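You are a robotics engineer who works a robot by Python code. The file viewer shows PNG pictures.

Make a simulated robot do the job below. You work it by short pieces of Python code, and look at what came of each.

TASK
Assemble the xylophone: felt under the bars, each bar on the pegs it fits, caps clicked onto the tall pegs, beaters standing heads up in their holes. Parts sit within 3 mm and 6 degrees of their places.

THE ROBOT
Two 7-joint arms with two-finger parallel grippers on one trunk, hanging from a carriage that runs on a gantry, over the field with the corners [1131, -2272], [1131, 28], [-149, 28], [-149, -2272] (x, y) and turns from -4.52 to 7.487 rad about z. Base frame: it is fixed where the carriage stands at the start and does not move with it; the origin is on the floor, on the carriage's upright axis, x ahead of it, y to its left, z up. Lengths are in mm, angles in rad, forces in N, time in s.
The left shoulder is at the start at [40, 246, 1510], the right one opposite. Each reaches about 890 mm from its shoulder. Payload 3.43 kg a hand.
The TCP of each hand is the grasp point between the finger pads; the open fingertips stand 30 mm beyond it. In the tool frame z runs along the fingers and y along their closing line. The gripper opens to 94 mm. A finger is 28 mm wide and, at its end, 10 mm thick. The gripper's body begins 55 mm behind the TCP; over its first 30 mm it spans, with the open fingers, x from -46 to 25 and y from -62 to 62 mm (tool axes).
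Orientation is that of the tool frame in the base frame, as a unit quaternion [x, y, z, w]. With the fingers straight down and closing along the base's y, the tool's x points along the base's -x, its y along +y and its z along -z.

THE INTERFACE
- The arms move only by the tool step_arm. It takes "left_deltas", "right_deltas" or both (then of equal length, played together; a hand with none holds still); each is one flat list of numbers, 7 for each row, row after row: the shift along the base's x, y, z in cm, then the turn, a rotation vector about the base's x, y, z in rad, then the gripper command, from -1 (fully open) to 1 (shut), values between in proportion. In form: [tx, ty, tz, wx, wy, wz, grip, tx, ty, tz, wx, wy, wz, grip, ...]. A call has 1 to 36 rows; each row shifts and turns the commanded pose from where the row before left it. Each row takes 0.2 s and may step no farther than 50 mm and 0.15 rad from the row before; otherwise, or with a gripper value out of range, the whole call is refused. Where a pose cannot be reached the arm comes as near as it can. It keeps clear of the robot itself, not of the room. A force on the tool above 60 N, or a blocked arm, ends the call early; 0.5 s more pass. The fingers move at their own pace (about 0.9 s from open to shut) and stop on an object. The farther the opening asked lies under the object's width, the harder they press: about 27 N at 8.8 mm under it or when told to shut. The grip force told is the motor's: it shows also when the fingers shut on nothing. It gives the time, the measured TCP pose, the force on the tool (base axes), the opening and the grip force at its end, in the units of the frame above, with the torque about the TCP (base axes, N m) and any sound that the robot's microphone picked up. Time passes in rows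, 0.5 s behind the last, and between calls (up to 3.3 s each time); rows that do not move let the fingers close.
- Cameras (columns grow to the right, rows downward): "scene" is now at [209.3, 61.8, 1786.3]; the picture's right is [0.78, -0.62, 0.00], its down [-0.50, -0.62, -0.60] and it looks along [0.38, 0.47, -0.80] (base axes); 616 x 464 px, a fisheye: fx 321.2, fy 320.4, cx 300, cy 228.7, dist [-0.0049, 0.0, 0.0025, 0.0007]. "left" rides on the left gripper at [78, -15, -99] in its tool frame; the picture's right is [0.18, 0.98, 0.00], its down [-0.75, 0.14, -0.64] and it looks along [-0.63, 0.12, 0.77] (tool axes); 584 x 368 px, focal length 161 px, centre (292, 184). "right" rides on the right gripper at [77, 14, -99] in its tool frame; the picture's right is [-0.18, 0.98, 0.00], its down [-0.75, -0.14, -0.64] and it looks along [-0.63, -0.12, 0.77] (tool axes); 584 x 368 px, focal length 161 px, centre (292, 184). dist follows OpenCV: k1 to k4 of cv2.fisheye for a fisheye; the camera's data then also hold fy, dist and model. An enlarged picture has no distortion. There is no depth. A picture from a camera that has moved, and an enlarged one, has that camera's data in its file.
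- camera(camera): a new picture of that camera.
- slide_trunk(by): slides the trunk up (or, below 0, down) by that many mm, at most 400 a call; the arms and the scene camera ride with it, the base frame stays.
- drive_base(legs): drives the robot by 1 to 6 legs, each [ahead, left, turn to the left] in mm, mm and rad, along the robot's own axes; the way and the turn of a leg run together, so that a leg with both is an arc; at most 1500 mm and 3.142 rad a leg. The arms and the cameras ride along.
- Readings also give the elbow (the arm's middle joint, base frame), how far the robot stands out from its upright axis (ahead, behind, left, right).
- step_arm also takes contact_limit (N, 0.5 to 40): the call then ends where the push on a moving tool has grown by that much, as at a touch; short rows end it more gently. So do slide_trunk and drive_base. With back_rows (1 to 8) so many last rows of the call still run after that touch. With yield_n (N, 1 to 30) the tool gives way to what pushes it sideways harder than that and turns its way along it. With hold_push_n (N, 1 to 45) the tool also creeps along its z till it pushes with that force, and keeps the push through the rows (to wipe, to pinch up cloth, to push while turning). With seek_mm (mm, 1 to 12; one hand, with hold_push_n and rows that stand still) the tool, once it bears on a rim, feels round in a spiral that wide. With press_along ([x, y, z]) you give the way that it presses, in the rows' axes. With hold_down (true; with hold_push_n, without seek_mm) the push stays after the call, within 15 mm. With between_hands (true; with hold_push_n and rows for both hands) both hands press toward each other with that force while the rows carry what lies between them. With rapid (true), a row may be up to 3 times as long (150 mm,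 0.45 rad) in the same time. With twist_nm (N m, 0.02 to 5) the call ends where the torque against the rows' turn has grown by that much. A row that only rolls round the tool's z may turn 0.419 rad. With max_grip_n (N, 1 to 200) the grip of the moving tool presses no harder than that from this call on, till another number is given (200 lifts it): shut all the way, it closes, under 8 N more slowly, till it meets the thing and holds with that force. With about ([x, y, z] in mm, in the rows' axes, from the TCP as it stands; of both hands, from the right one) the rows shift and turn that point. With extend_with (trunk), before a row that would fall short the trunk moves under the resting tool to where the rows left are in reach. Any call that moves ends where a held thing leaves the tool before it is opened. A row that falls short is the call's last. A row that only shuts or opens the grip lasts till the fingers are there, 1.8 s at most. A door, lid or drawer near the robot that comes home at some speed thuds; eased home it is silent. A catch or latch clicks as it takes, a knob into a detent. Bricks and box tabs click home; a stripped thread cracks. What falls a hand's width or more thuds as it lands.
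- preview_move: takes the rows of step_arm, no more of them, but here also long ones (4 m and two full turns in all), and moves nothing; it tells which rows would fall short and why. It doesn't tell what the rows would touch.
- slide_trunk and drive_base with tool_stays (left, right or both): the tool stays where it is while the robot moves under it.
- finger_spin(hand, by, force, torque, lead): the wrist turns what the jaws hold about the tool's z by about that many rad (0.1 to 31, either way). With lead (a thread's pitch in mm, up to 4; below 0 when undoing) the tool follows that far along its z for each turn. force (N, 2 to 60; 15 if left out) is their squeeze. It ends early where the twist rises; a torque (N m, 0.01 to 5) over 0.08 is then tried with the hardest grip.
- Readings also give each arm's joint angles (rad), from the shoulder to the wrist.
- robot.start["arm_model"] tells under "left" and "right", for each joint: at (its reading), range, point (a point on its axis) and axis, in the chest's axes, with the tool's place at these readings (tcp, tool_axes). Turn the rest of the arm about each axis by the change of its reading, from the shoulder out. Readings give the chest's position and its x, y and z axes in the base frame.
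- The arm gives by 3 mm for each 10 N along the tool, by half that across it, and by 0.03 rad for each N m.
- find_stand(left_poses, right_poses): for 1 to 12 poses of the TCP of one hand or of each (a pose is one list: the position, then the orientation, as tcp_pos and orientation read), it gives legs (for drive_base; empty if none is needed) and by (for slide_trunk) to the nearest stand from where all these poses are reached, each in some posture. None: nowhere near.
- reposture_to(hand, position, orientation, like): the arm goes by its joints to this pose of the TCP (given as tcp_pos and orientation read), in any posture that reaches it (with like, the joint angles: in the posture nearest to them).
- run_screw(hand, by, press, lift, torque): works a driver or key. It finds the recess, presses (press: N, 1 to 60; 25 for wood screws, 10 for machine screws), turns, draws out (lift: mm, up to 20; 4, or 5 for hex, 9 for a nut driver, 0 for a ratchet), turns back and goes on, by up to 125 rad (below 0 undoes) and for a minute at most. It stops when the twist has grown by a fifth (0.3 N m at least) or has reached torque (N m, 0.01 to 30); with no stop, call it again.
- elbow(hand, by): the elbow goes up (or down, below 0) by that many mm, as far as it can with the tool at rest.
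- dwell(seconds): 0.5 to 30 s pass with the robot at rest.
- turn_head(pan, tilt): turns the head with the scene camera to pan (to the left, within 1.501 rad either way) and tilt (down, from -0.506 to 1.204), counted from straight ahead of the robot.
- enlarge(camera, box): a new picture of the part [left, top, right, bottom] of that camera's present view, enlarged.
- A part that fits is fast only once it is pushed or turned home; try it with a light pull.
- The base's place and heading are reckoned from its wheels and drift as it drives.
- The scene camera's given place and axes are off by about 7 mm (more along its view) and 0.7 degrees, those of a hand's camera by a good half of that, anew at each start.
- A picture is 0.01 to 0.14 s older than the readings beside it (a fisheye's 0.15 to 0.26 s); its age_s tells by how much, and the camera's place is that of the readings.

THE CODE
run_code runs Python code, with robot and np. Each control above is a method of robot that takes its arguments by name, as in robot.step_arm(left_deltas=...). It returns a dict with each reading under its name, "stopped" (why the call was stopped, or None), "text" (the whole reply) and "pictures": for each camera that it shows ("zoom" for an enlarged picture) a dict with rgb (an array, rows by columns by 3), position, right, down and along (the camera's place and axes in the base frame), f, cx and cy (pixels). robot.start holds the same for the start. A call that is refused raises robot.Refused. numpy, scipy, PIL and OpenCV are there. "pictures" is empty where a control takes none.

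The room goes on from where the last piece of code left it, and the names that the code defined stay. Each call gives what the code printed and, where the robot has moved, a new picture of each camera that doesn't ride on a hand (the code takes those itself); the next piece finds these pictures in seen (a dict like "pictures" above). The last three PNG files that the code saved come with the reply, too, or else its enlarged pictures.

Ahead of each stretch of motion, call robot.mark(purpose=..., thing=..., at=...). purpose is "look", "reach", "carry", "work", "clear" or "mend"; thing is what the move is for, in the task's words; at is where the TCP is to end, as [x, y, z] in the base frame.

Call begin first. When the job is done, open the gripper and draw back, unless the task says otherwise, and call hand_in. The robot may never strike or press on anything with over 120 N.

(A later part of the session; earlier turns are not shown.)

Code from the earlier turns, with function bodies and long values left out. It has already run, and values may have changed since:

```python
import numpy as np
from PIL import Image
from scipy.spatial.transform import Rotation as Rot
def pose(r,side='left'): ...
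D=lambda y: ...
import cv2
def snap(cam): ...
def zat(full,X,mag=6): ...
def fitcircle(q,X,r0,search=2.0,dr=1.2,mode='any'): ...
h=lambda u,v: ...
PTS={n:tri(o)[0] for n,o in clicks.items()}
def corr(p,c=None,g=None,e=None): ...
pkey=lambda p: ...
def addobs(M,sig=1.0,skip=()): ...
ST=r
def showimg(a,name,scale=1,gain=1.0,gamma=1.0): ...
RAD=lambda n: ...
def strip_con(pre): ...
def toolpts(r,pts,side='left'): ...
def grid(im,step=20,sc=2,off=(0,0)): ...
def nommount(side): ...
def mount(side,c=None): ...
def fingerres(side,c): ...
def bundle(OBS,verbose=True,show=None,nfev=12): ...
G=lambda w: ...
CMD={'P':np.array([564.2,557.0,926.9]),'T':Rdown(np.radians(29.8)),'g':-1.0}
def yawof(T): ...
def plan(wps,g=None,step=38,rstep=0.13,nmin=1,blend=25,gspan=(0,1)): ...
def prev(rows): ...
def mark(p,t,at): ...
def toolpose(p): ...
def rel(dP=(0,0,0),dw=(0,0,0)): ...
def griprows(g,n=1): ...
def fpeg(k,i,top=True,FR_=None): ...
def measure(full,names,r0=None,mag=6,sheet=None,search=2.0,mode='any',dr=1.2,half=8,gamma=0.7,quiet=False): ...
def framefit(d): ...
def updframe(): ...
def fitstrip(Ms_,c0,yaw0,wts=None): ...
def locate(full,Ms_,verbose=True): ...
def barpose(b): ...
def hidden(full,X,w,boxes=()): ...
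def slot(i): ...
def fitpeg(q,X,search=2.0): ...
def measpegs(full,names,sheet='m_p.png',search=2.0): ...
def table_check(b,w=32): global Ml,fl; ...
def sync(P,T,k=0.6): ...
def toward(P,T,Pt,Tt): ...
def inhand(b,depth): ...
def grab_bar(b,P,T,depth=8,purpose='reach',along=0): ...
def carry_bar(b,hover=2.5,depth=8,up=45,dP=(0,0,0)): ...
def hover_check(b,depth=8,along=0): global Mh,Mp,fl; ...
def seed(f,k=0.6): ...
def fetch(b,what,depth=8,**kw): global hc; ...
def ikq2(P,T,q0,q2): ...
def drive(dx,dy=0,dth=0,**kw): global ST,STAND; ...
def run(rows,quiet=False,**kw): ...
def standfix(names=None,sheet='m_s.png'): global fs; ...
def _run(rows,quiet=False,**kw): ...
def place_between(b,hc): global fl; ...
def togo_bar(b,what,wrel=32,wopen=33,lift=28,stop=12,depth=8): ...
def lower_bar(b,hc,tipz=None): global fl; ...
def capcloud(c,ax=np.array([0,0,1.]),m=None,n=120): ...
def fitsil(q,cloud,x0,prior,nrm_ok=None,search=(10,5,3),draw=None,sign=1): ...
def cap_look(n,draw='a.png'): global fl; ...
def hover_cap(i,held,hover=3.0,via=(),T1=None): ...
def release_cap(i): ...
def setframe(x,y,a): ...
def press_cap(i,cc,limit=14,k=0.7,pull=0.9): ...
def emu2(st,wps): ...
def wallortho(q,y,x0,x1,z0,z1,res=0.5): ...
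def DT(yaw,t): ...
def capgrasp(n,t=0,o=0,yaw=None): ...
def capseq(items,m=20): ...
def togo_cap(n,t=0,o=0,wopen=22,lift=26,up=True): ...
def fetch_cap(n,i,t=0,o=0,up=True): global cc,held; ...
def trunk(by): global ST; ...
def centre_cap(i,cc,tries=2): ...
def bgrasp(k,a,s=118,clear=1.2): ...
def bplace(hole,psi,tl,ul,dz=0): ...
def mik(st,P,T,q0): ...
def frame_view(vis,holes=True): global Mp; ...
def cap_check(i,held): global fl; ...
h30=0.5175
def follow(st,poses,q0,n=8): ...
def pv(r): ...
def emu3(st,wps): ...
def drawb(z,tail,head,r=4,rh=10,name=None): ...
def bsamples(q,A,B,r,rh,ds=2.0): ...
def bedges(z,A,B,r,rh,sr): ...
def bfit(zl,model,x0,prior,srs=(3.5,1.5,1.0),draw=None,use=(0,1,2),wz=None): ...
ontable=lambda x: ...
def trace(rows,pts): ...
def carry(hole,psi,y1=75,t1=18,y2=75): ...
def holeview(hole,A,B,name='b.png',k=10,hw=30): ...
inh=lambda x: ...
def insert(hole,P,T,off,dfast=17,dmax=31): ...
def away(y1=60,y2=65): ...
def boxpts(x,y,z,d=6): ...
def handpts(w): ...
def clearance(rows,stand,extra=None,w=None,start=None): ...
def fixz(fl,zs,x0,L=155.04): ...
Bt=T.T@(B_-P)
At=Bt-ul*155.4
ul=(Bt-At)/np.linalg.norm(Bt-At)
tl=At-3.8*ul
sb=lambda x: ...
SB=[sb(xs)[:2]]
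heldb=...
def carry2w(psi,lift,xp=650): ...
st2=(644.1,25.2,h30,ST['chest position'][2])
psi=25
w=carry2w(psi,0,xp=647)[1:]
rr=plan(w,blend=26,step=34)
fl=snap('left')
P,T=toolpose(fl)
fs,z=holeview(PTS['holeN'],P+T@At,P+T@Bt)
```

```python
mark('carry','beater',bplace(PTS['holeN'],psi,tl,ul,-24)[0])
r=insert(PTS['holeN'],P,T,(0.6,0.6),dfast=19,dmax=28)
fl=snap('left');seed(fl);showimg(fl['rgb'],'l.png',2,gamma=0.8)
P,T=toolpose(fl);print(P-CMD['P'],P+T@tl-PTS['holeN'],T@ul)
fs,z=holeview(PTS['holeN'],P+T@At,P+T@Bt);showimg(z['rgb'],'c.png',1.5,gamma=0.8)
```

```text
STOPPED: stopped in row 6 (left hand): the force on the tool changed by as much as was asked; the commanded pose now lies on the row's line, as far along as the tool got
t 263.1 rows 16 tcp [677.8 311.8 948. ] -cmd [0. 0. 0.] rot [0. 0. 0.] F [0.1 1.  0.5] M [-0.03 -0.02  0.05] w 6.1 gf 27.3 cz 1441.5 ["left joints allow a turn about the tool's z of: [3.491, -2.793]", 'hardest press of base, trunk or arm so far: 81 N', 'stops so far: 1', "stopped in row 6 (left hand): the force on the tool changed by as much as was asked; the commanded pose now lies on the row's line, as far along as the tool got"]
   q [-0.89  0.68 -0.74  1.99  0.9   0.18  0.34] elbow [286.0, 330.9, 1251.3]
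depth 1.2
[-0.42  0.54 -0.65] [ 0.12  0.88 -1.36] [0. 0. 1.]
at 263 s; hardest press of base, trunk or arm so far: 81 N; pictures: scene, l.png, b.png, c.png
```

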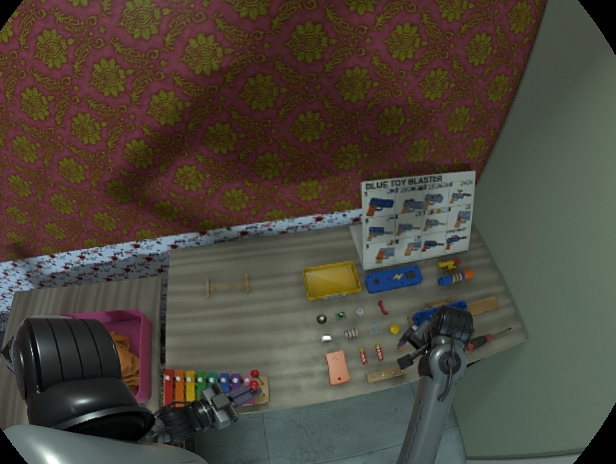

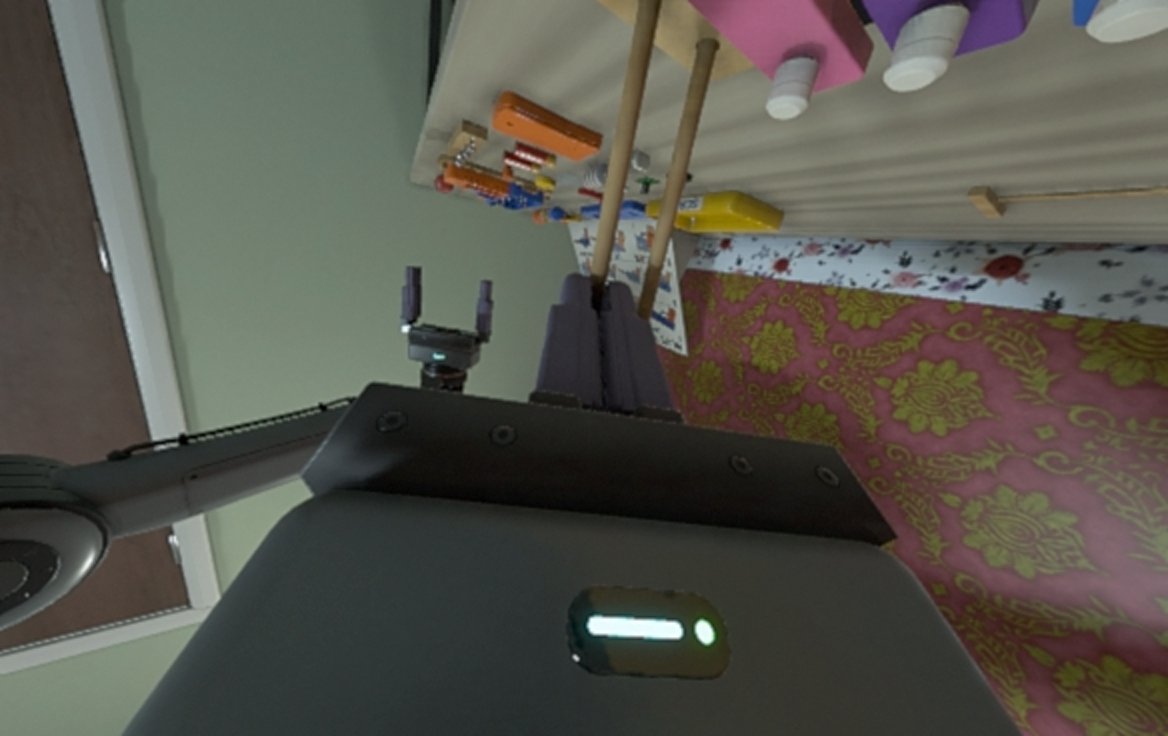

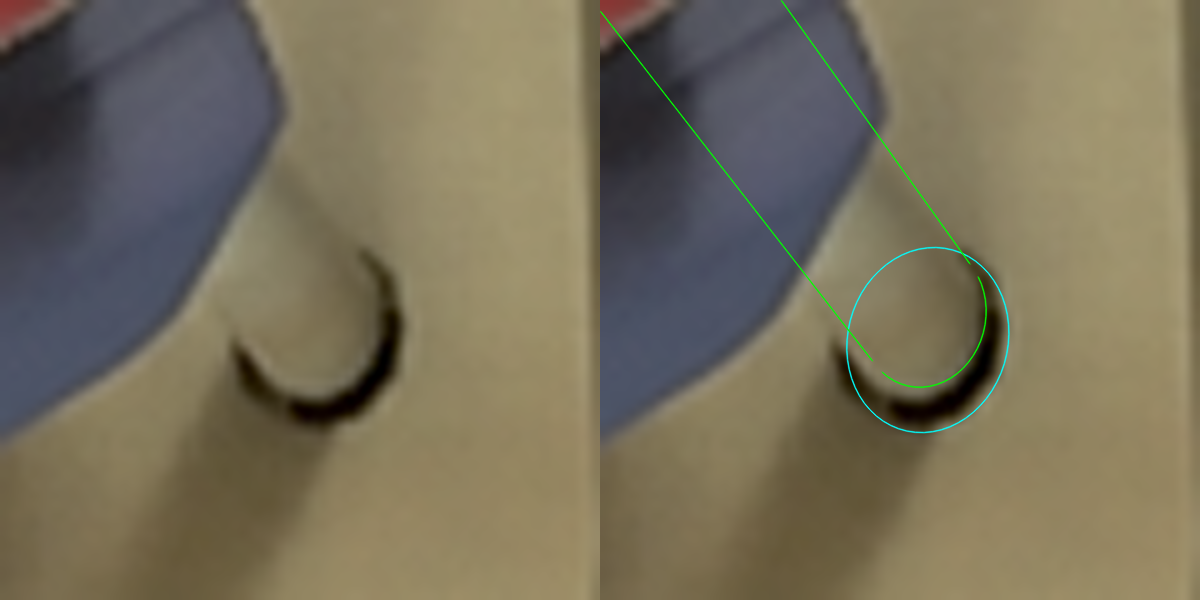

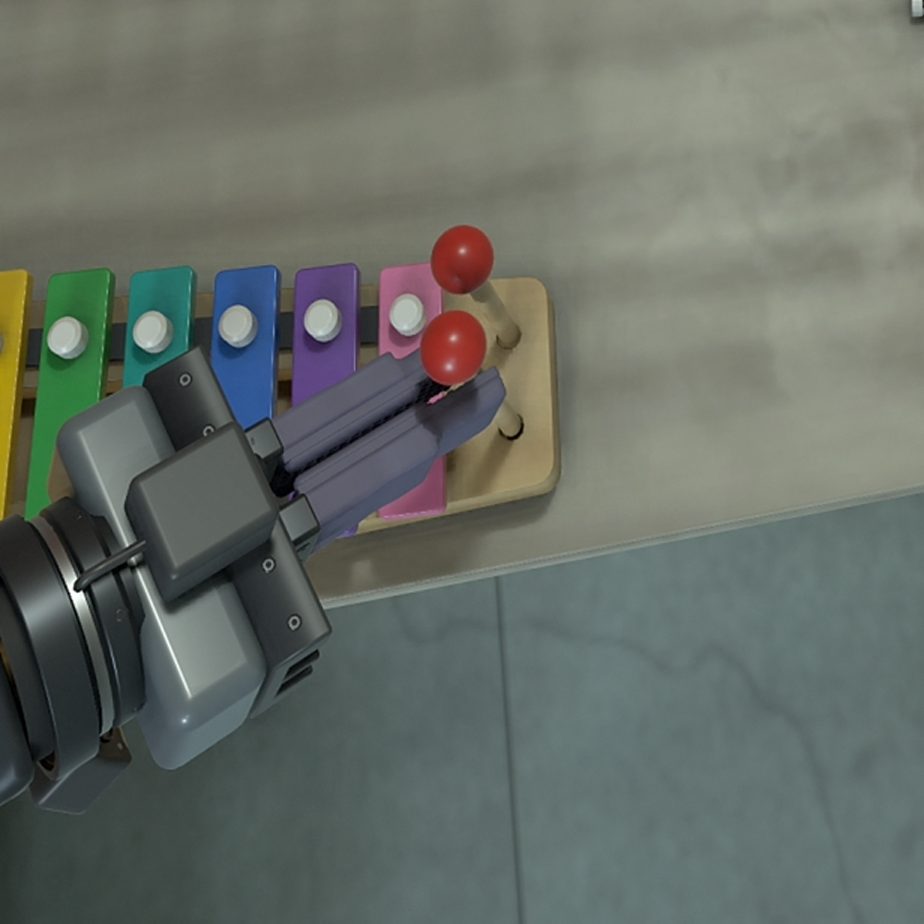

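```python
z0=pose(ST)[0][2]
rows=[[0.03,-0.01,-0.15,0,0,0,1]]+[[0,0,-0.2,0,0,0,1]]*2+[[0,0,-0.3,0,0,0,1]]*4+[[0,0,-0.12,0,0,0,1]]*8
r=run(rows,contact_limit=3.5);print('depth',round(z0-pose(r)[0][2]+1.2,1))
fl=snap('left');seed(fl);showimg(fl['rgb'],'l.png',2,gamma=0.8)
P,T=toolpose(fl);print(P-CMD['P'],P+T@tl-PTS['holeN'],T@ul)
fs,z=holeview(PTS['holeN'],P+T@At,P+T@Bt);showimg(z['rgb'],'c.png',1.5,gamma=0.8)
```

```text
STOPPED: stopped in row 14 (left hand): the force on the tool changed by as much as was asked; the commanded pose now lies on the row's line, as far along as the tool got
t 266.3 rows 15 tcp [676.8 310.9 924.5] -cmd [0. 0. 0.] rot [0. 0. 0.] F [ 0.1 -0.4 -0.2] M [ 0.02 -0.04  0.01] w 6.1 gf 27.2 cz 1441.5 ["left joints allow a turn about the tool's z of: [3.491, -3.142]", 'hardest press of base, trunk or arm so far: 81 N', 'stops so far: 1', "stopped in row 14 (left hand): the force on the tool changed by as much as was asked; the commanded pose now lies on the row's line, as far along as the tool got"]
   q [-0.85  0.64 -0.74  1.9   0.88  0.21  0.37] elbow [293.9, 318.4, 1236.2]
depth 24.7
[0.06 0.43 0.25] [  1.     0.72 -23.94] [-0.  0.  1.]
at 266 s; hardest press of base, trunk or arm so far: 81 N; pictures: scene, l.png, b.png, c.png
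```

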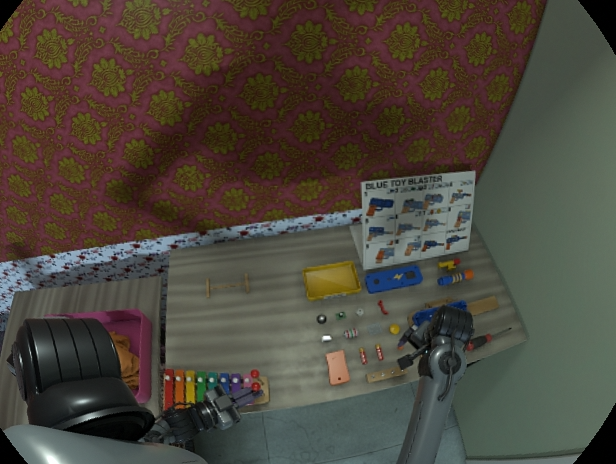

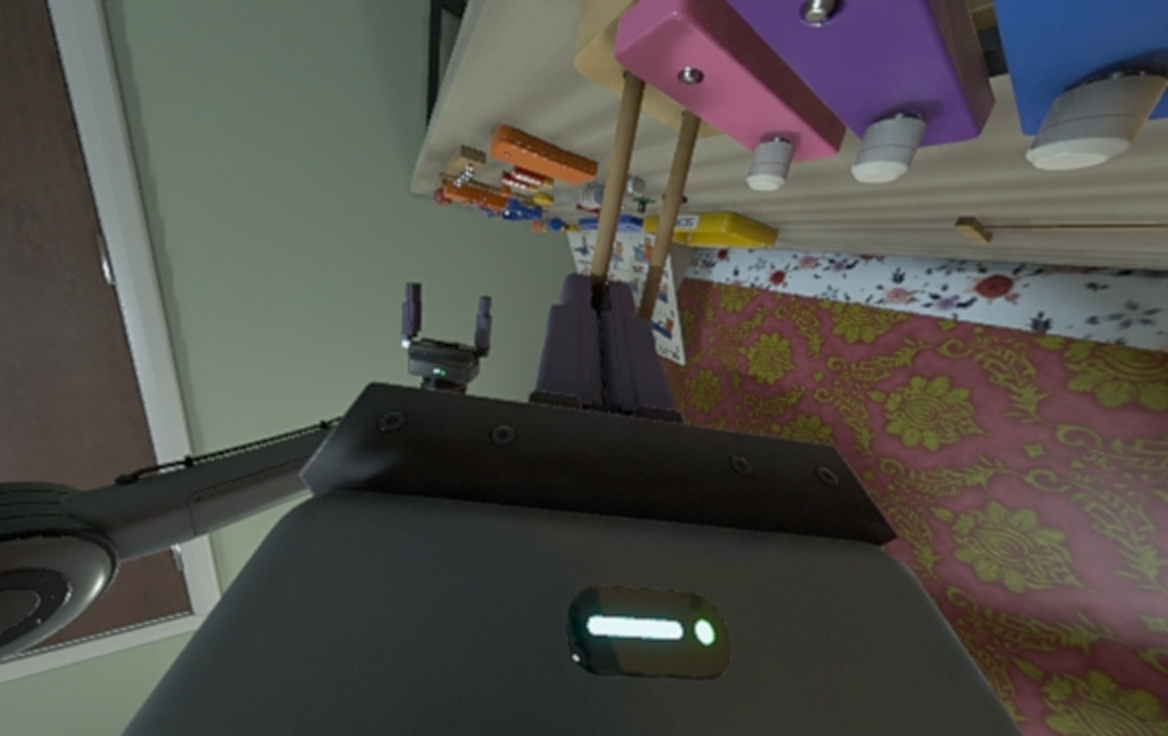

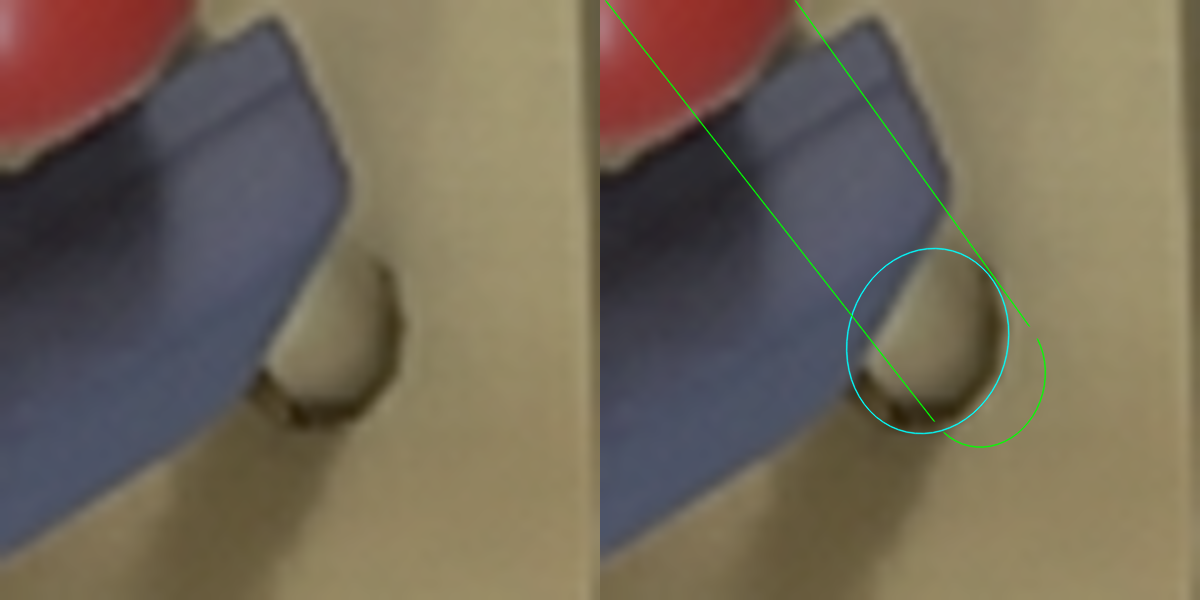

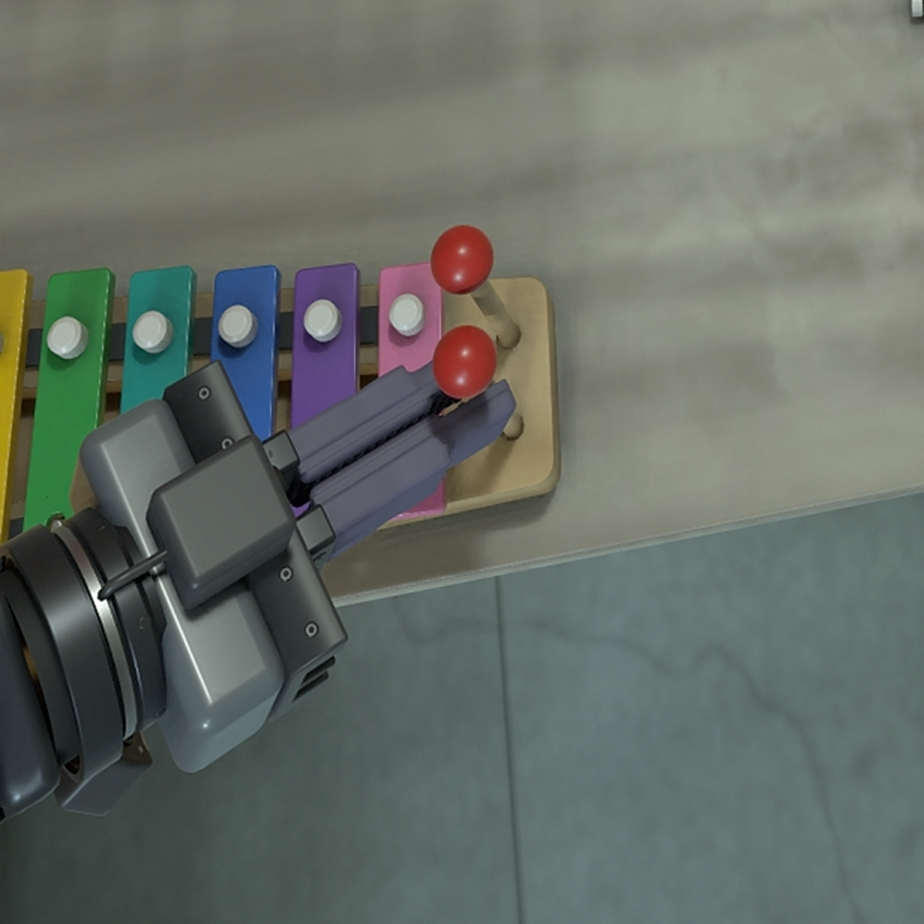

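```python
sync(P,T,1.0);P0=CMD['P'].copy();dpsi=np.array([np.cos(np.radians(psi)),np.sin(np.radians(psi)),0]);t0=np.degrees(np.arccos(-CMD['T'][2,2]))
Pend=np.array([575,335,1030.])
mark('clear','beater',Pend)
run(griprows(G(19),1))
SB2=SB+[(PTS['holeN']+[0,0,-20],PTS['holeN']+[0,0,135])]
rr=plan([(P0-dpsi*48+[0,0,8],None),(P0+[-85,-15,50],DT(psi,t0-4)),(Pend,DT(psi-5,t0-14))],g=-1,gspan=(0.4,1),blend=22);print(len(rr),pv(rr));print(clearance(rr,SB2))
st2=(644.1,25.2,h30,ST['chest position'][2])
for x in follow(st2,[(CMD['P'],CMD['T']),(P0-dpsi*48+[0,0,8],CMD['T']),(P0+[-85,-15,50],DT(psi,t0-4)),(Pend,DT(psi-5,t0-14))],np.array(ST['left_joint angles']),n=4):print(x)
fl=snap('left');showimg(fl['rgb'],'l.png',2,gamma=0.8)
fs=snap('scene');z=zat(fs,PTS['holeN']+[0,0,60]);showimg(z['rgb'],'c.png',1.5,gamma=0.8)
```

```text
t 267.1 rows 1 tcp [676.7 310.9 924.5] -cmd [-3.   -0.07 -0.25] rot [0.   0.06 0.08] F [-0.5  0.2  0. ] M [-0.02  0.03 -0.02] w 19.4 gf 0.1 cz 1441.5 ["left joints allow a turn about the tool's z of: [3.491, -3.142]", 'hardest press of base, trunk or arm so far: 81 N', 'stops so far: 1']
   q [-0.85  0.64 -0.74  1.9   0.88  0.21  0.37] elbow [293.9, 318.4, 1236.2]
7 ok
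[[ 669  306  927    5   51  102   55   69  117  113   20   65]
 [ 644  295  933   10   54  105   72   76  121  129   62   68]
 [ 618  293  951   34   68  115   99   87  132  152  114   80]
 [ 596  299  976   49   82  135  126  111  156  171  125  105]
 [ 585  316 1003   64  100  160  147  136  187  186  104  137]
 [ 578  330 1023   77  122  183  161  160  219  196  125  170]
 [ 575  335 1030   86  137  197  171  177  238  204  146  191]]
(array([-0.81,  0.73, -0.97,  1.87,  1.11,  0.23,  0.44]), np.float64(0.0), np.float64(0.34))
(array([-0.89,  0.9 , -1.05,  2.04,  1.23,  0.19,  0.43]), np.float64(0.0), np.float64(0.23))
(array([-0.75,  1.29, -1.36,  2.32,  1.36,  0.02,  0.45]), np.float64(0.0), np.float64(0.11))
at 267 s; hardest press of base, trunk or arm so far: 81 N; pictures: scene, l.png, c.png
```

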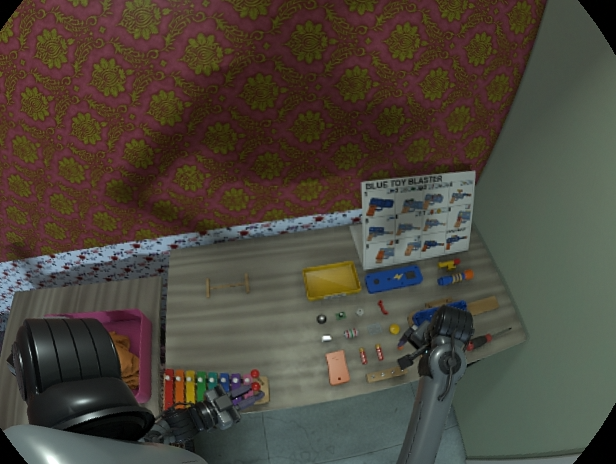

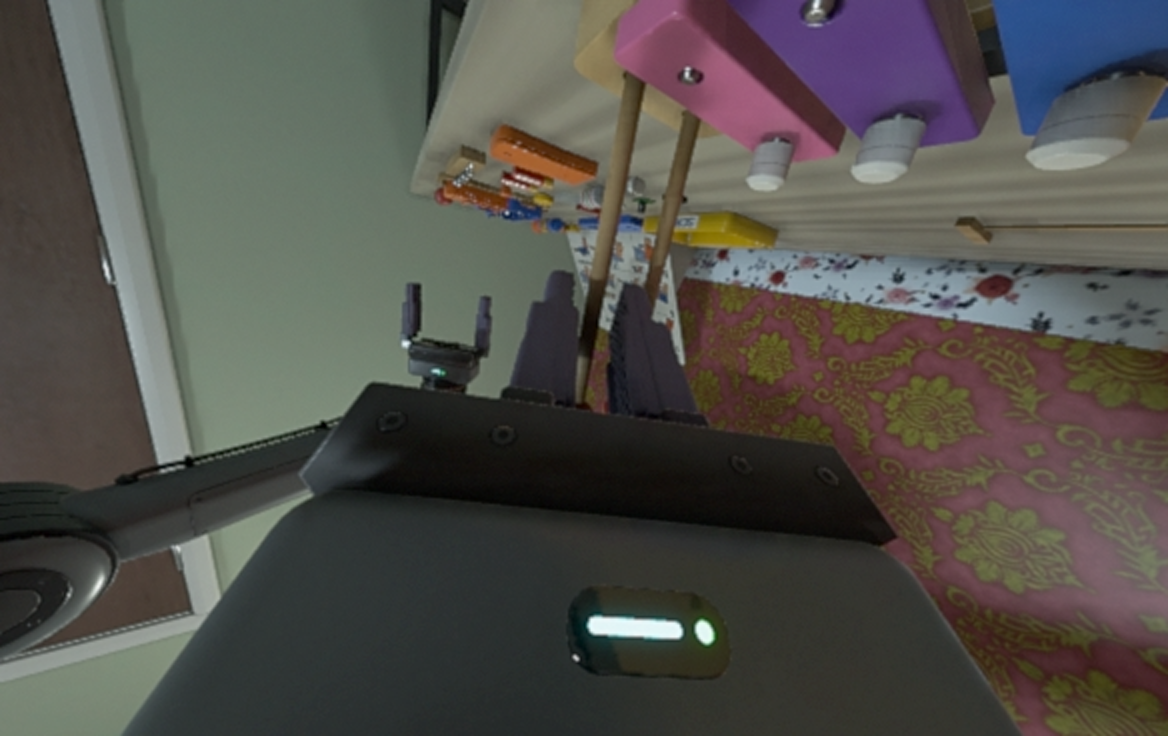

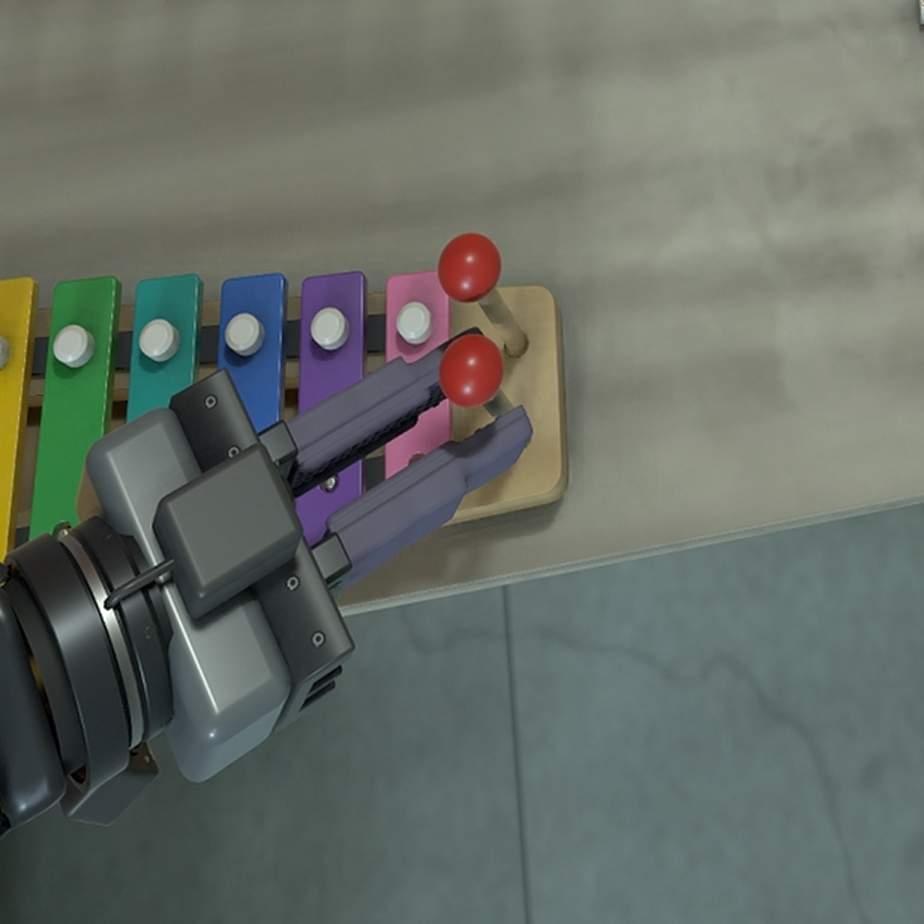

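```python
Pend=np.array([570,470,1045.])
w=[(P0-dpsi*48+[0,0,8],CMD['T']),(P0+[-85,-12,52],DT(psi,t0-4)),(Pend,DT(45,45))]
rr=plan(w,g=-1,gspan=(0.3,0.9),blend=22,step=34);print(len(rr),pv(rr));cl=clearance(rr,SB2);print(cl)
for x in follow(st2,[(CMD['P'],CMD['T'])]+w,np.array(ST['left_joint angles']),n=4):print(x)
assert pv(rr)=='ok' and cl[2:,3].min()>20
mark('clear','beater',Pend)
run(rr)
fl=snap('left');seed(fl);showimg(fl['rgb'],'l.png',2,gamma=0.8)
fs=snap('scene');zx=zat(fs,np.array([560,344,860.]),4.5);showimg(zx['rgb'],'c.png',2,gamma=0.8)
```

```text
11 ok
[[ 669  306  927    5   51  102   54   69  117  112   20   65]
 [ 646  296  932    9   53  105   71   75  120  128   56   68]
 [ 622  294  948   31   66  114   96   85  130  149  113   78]
 [ 601  300  971   45   81  132  121  106  151  167  122   99]
 [ 591  322  986   56   93  151  137  126  175  177   86  124]
 [ 587  351  998   58  103  163  134  137  194  171   99  144]
 [ 583  381 1010   64  117  174  133  150  211  169  118  163]
 [ 579  411 1021   70  126  185  135  166  226  170  132  182]
 [ 574  440 1033   81  138  196  142  181  242  175  143  200]
 [ 571  462 1042  100  153  206  149  195  256  182  157  218]
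 [ 570  470 1045  115  165  213  155  204  264  187  167  229]]
(array([-0.81,  0.73, -0.97,  1.87,  1.11,  0.23,  0.44]), np.float64(0.0), np.float64(0.34))
(array([-0.89,  0.91, -1.05,  2.04,  1.24,  0.19,  0.44]), np.float64(0.0), np.float64(0.23))
(array([-0.3 ,  1.58, -1.62,  2.41,  1.4 , -0.46,  0.93]), np.float64(0.0), np.float64(0.02))
t 269.9 rows 11 tcp [ 567.1  469.7 1045.5] -cmd [-2.9 -0.3  0.5] rot [-0.34 -0.17 -0.12] F [ 0.5  0.2 -0.6] M [0.   0.02 0.01] w 92.8 gf 0.0 cz 1441.3 ["left joints allow a turn about the tool's z of: [3.84, -2.094]", 'hardest press of base, trunk or arm so far: 81 N', 'stops so far: 1']
   q [-0.93  1.59 -1.    2.41  1.41 -0.45  0.94] elbow [383.3, 550.4, 1418.2]
at 270 s; hardest press of base, trunk or arm so far: 81 N; pictures: scene, l.png, c.png
```

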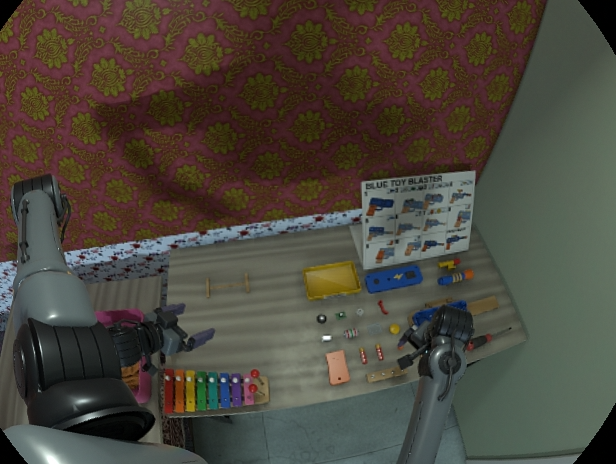

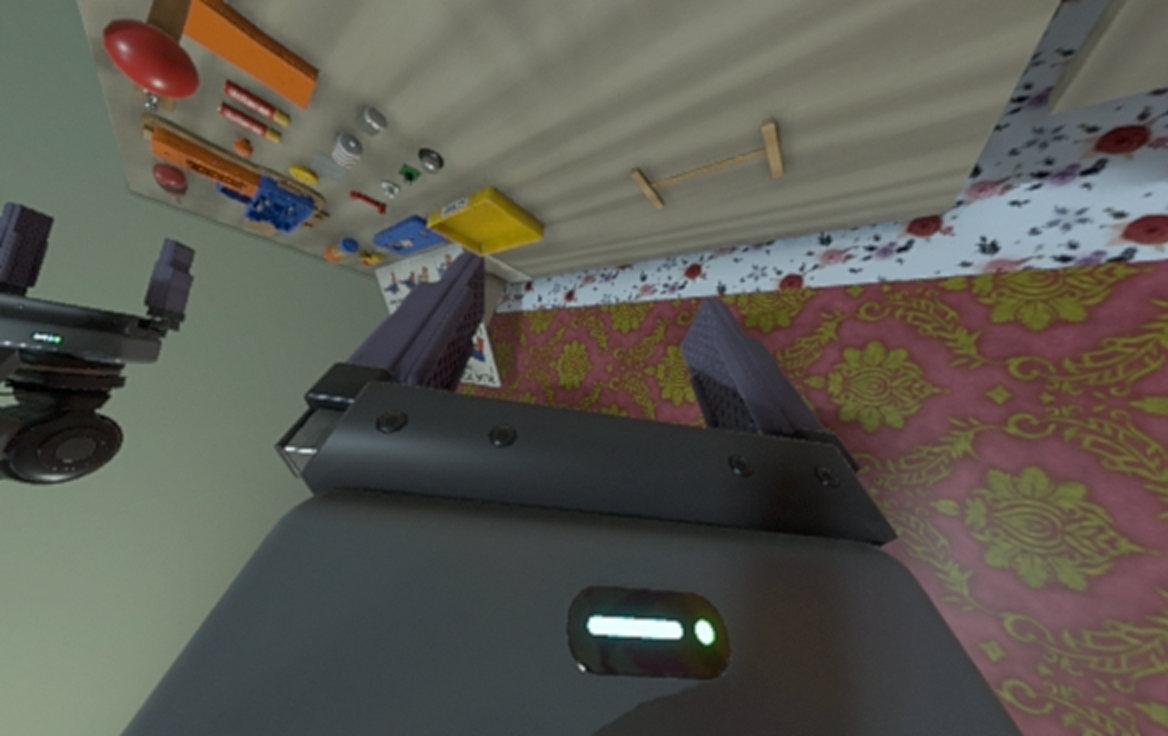

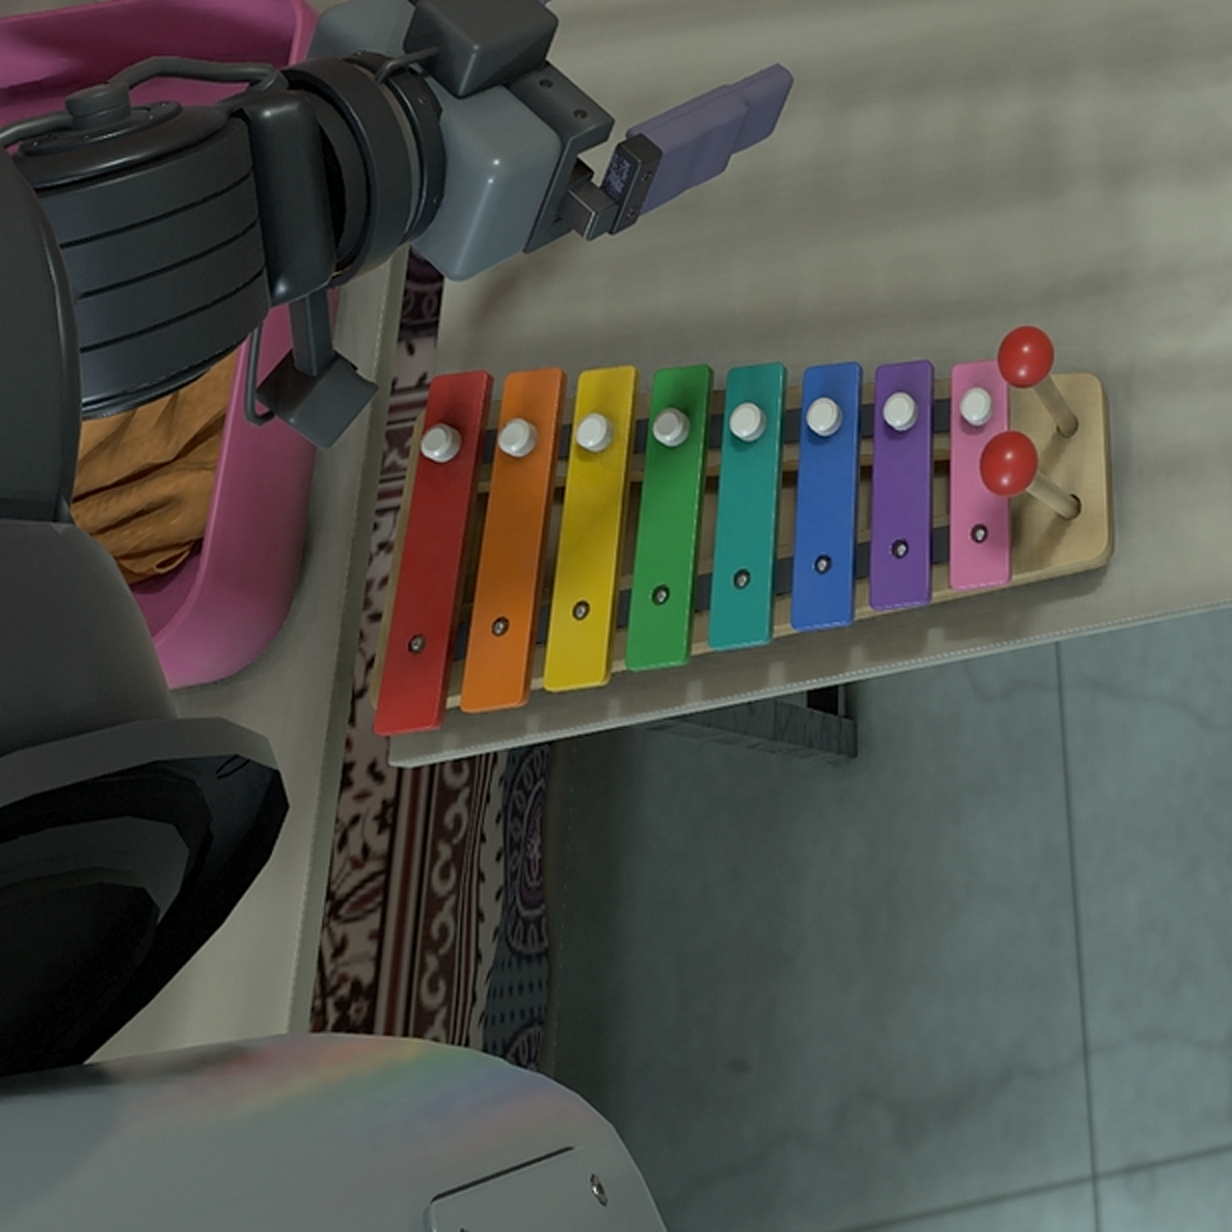

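```python
fs=snap('scene');z=zat(fs,(PTS['holeN']+PTS['holeF'])/2+[0,0,60])
off=np.array([-0.3,0.5,0])
for nm,x0 in(('holeF',[0,0]),('holeN',[-5,-5])):
    H=PTS[nm]+off
    sb=lambda x:(H+[0,0,-20],H+[x[0],x[1],135],3.8,10.7)
    xs,e,n=bfit([z],sb,x0,np.array([10,10.]),srs=(6,3,1.5),use=(2,),draw='b.png');print(nm,xs,e,n,'lean deg',np.degrees(np.hypot(*xs)/155))
    if nm=='holeN':xsN=xs
showimg(z['rgb'][200:420,220:420],'c.png',5,gamma=0.8)
```

```text
holeF [ 0.7  -0.12] 0.16 50 lean deg 0.26155285085348595
holeN [-6.39 -3.62] 0.111 50 lean deg 2.713518166125596
at 270 s; hardest press of base, trunk or arm so far: 81 N; pictures: b.png, c.png
```

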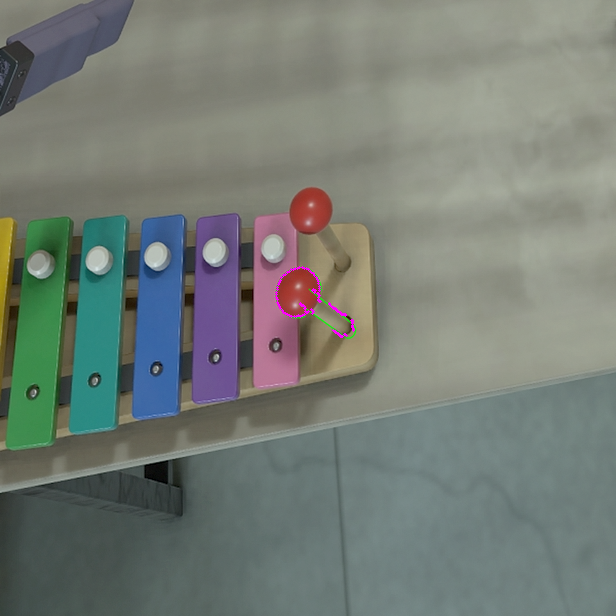

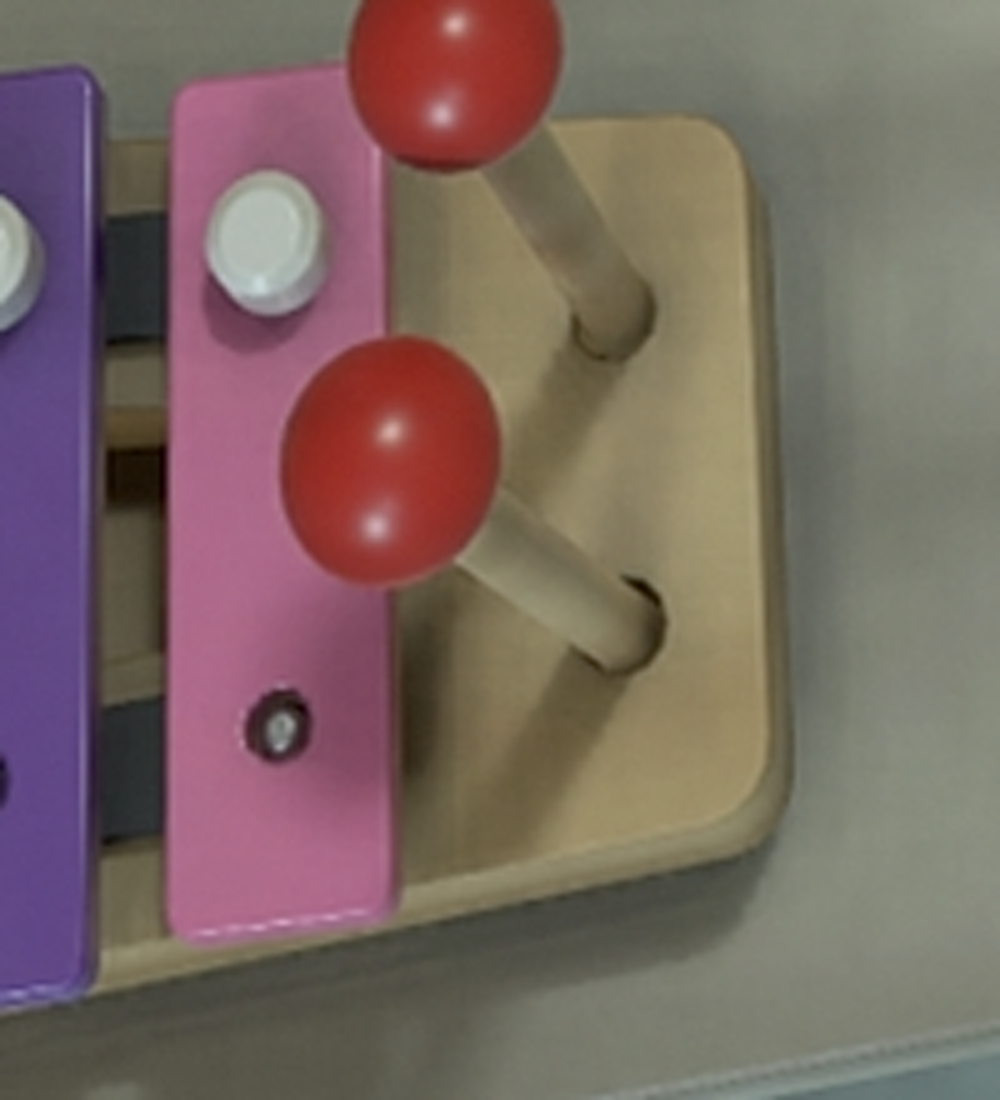

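```python
psi=40
HN=PTS['holeN'].copy();foot=HN+[0,0,-22.]
ub=np.array([xsN[0],xsN[1],157.]);ub/=np.linalg.norm(ub)
Rl=Rot.from_rotvec(np.cross([0,0,1],ub)).as_matrix()
Pu,Tu=bplace(HN,psi,tl,ul,-23.0)
Pl,Tl=foot+Rl@(Pu-foot),Rl@Tu
dpsi=np.array([np.cos(np.radians(psi)),np.sin(np.radians(psi)),0])
SB3=[(PTS['holeF']+[0,0,-20],PTS['holeF']+[0,0,135]),(foot,foot+ub*157)]
w=[(np.array([600,340,995.]),DT(42,60)),(Pl-dpsi*50+[0,0,12],Tl),(Pl-dpsi*22,Tl)]
rr=plan(w,g=G(28),gspan=(0,0.6),blend=22,step=34);print(len(rr),pv(rr));print(clearance(rr,SB3))
for x in follow(st2,[(CMD['P'],CMD['T'])]+w+[(Pl,Tl),(Pu,Tu)],np.array(ST['left_joint angles']),n=4):print(x)
print(Pl,Pu)
print(clearance([np.r_[dpsi*2.2,0,0,0,G(28)]],SB3[:1],start=(Pl-dpsi*22,Tl)),clearance([np.r_[0,0,0,0,0,0,G(28)]],SB3[:1],start=(Pu,Tu)))
```

```text
10 ok
[[ 573  459 1041  111  162  211  151  201  262  181  164  225]
 [ 578  434 1031   94  147  202  136  188  249  167  151  209]
 [ 585  404 1020   77  132  191  119  173  234  152  139  190]
 [ 592  373 1008   63  120  181  110  158  219  144  125  170]
 [ 600  344  995   52  108  169  107  145  200  141  105  150]
 [ 612  319  977   34   93  152  105  130  177  140  118  125]
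 [ 625  295  958   24   81  134  103  106  151  142  140   99]
 [ 639  276  939   25   71  116   99   90  127  147  147   74]
 [ 654  282  928   22   60  106   82   79  115  138  141   62]
 [ 660  288  924   15   55  102   73   66  112  132  134   59]]
(array([-1.01,  0.81, -0.85,  2.18,  1.27,  0.01,  0.41]), np.float64(0.0), np.float64(0.0))
(array([-0.93,  0.42, -0.79,  1.83,  1.11,  0.34,  0.38]), np.float64(0.0), np.float64(0.16))
(array([-0.87,  0.42, -0.77,  1.81,  1.08,  0.29,  0.38]), np.float64(0.0), np.float64(0.24))
(array([-0.83,  0.43, -0.76,  1.83,  1.06,  0.24,  0.37]), np.float64(0.0), np.float64(0.29))
(array([-0.82,  0.45, -0.77,  1.87,  1.06,  0.16,  0.34]), np.float64(0.0), np.float64(0.32))
[677.31 301.85 924.41] [682.12 304.57 925.68]
[[677 302 924  15  49 102  80  66 112 137 119  59]] [[682 305 926   9  49 102  73  73 118 132 118  65]]
at 270 s; hardest press of base, trunk or arm so far: 81 N; pictures: scene
```

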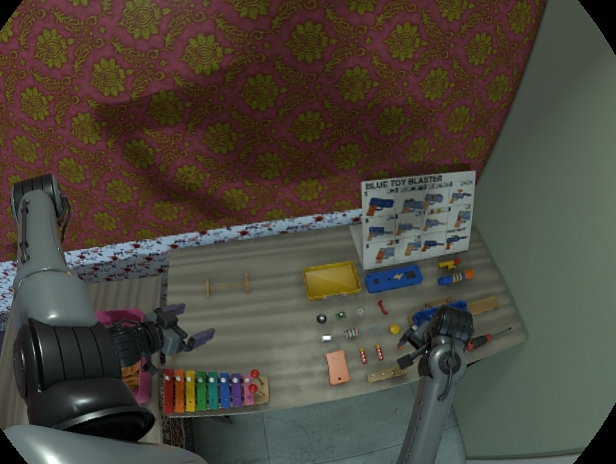

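```python
mark('mend','beater',Pu)
run(rr)
fl=snap('left');seed(fl);showimg(fl['rgb'],'l.png',2,gamma=0.8)
P,T=toolpose(fl);print(P-CMD['P'],np.degrees(Rot.from_matrix(T@CMD['T'].T).as_rotvec()))
fs=snap('scene');z=zat(fs,(PTS['holeN']+PTS['holeF'])/2+[0,0,60]);showimg(z['rgb'],'c.png',1.5,gamma=0.8)
zs=[zat(fl,foot+ub*s) for s in (45,90,140)]
lat=np.array([-dpsi[1],dpsi[0],0])
mdl=lambda x:(foot+[0,0,2]+lat*x[0],foot+ub*157+lat*x[1],x[2],10.7)
print(bfit(zs,mdl,[0,0,3.85],np.array([2,3,.2]),srs=(2.5,1),draw='a.png',use=(0,)))
```

```text
t 272.3 rows 10 tcp [657.7 287.1 925.5] -cmd [-2.76 -0.61  1.09] rot [-0.13  0.22  0.24] F [ 0.6 -0.1  0.9] M [ 0.   -0.01 -0.04] w 27.9 gf 0.0 cz 1441.9 ["left joints allow a turn about the tool's z of: [3.491, -2.967]", 'hardest press of base, trunk or arm so far: 81 N', 'stops so far: 1']
   q [-0.79  0.48 -0.9   1.79  1.2   0.23  0.43] elbow [313.1, 273.1, 1208.3]
[ 0.09 -0.11 -0.26] [-0.24  0.2   0.04]
(array([-0.03,  0.92,  3.8 ]), 0.057, 127)
at 272 s; hardest press of base, trunk or arm so far: 81 N; pictures: scene, l.png, c.png, a.png
```

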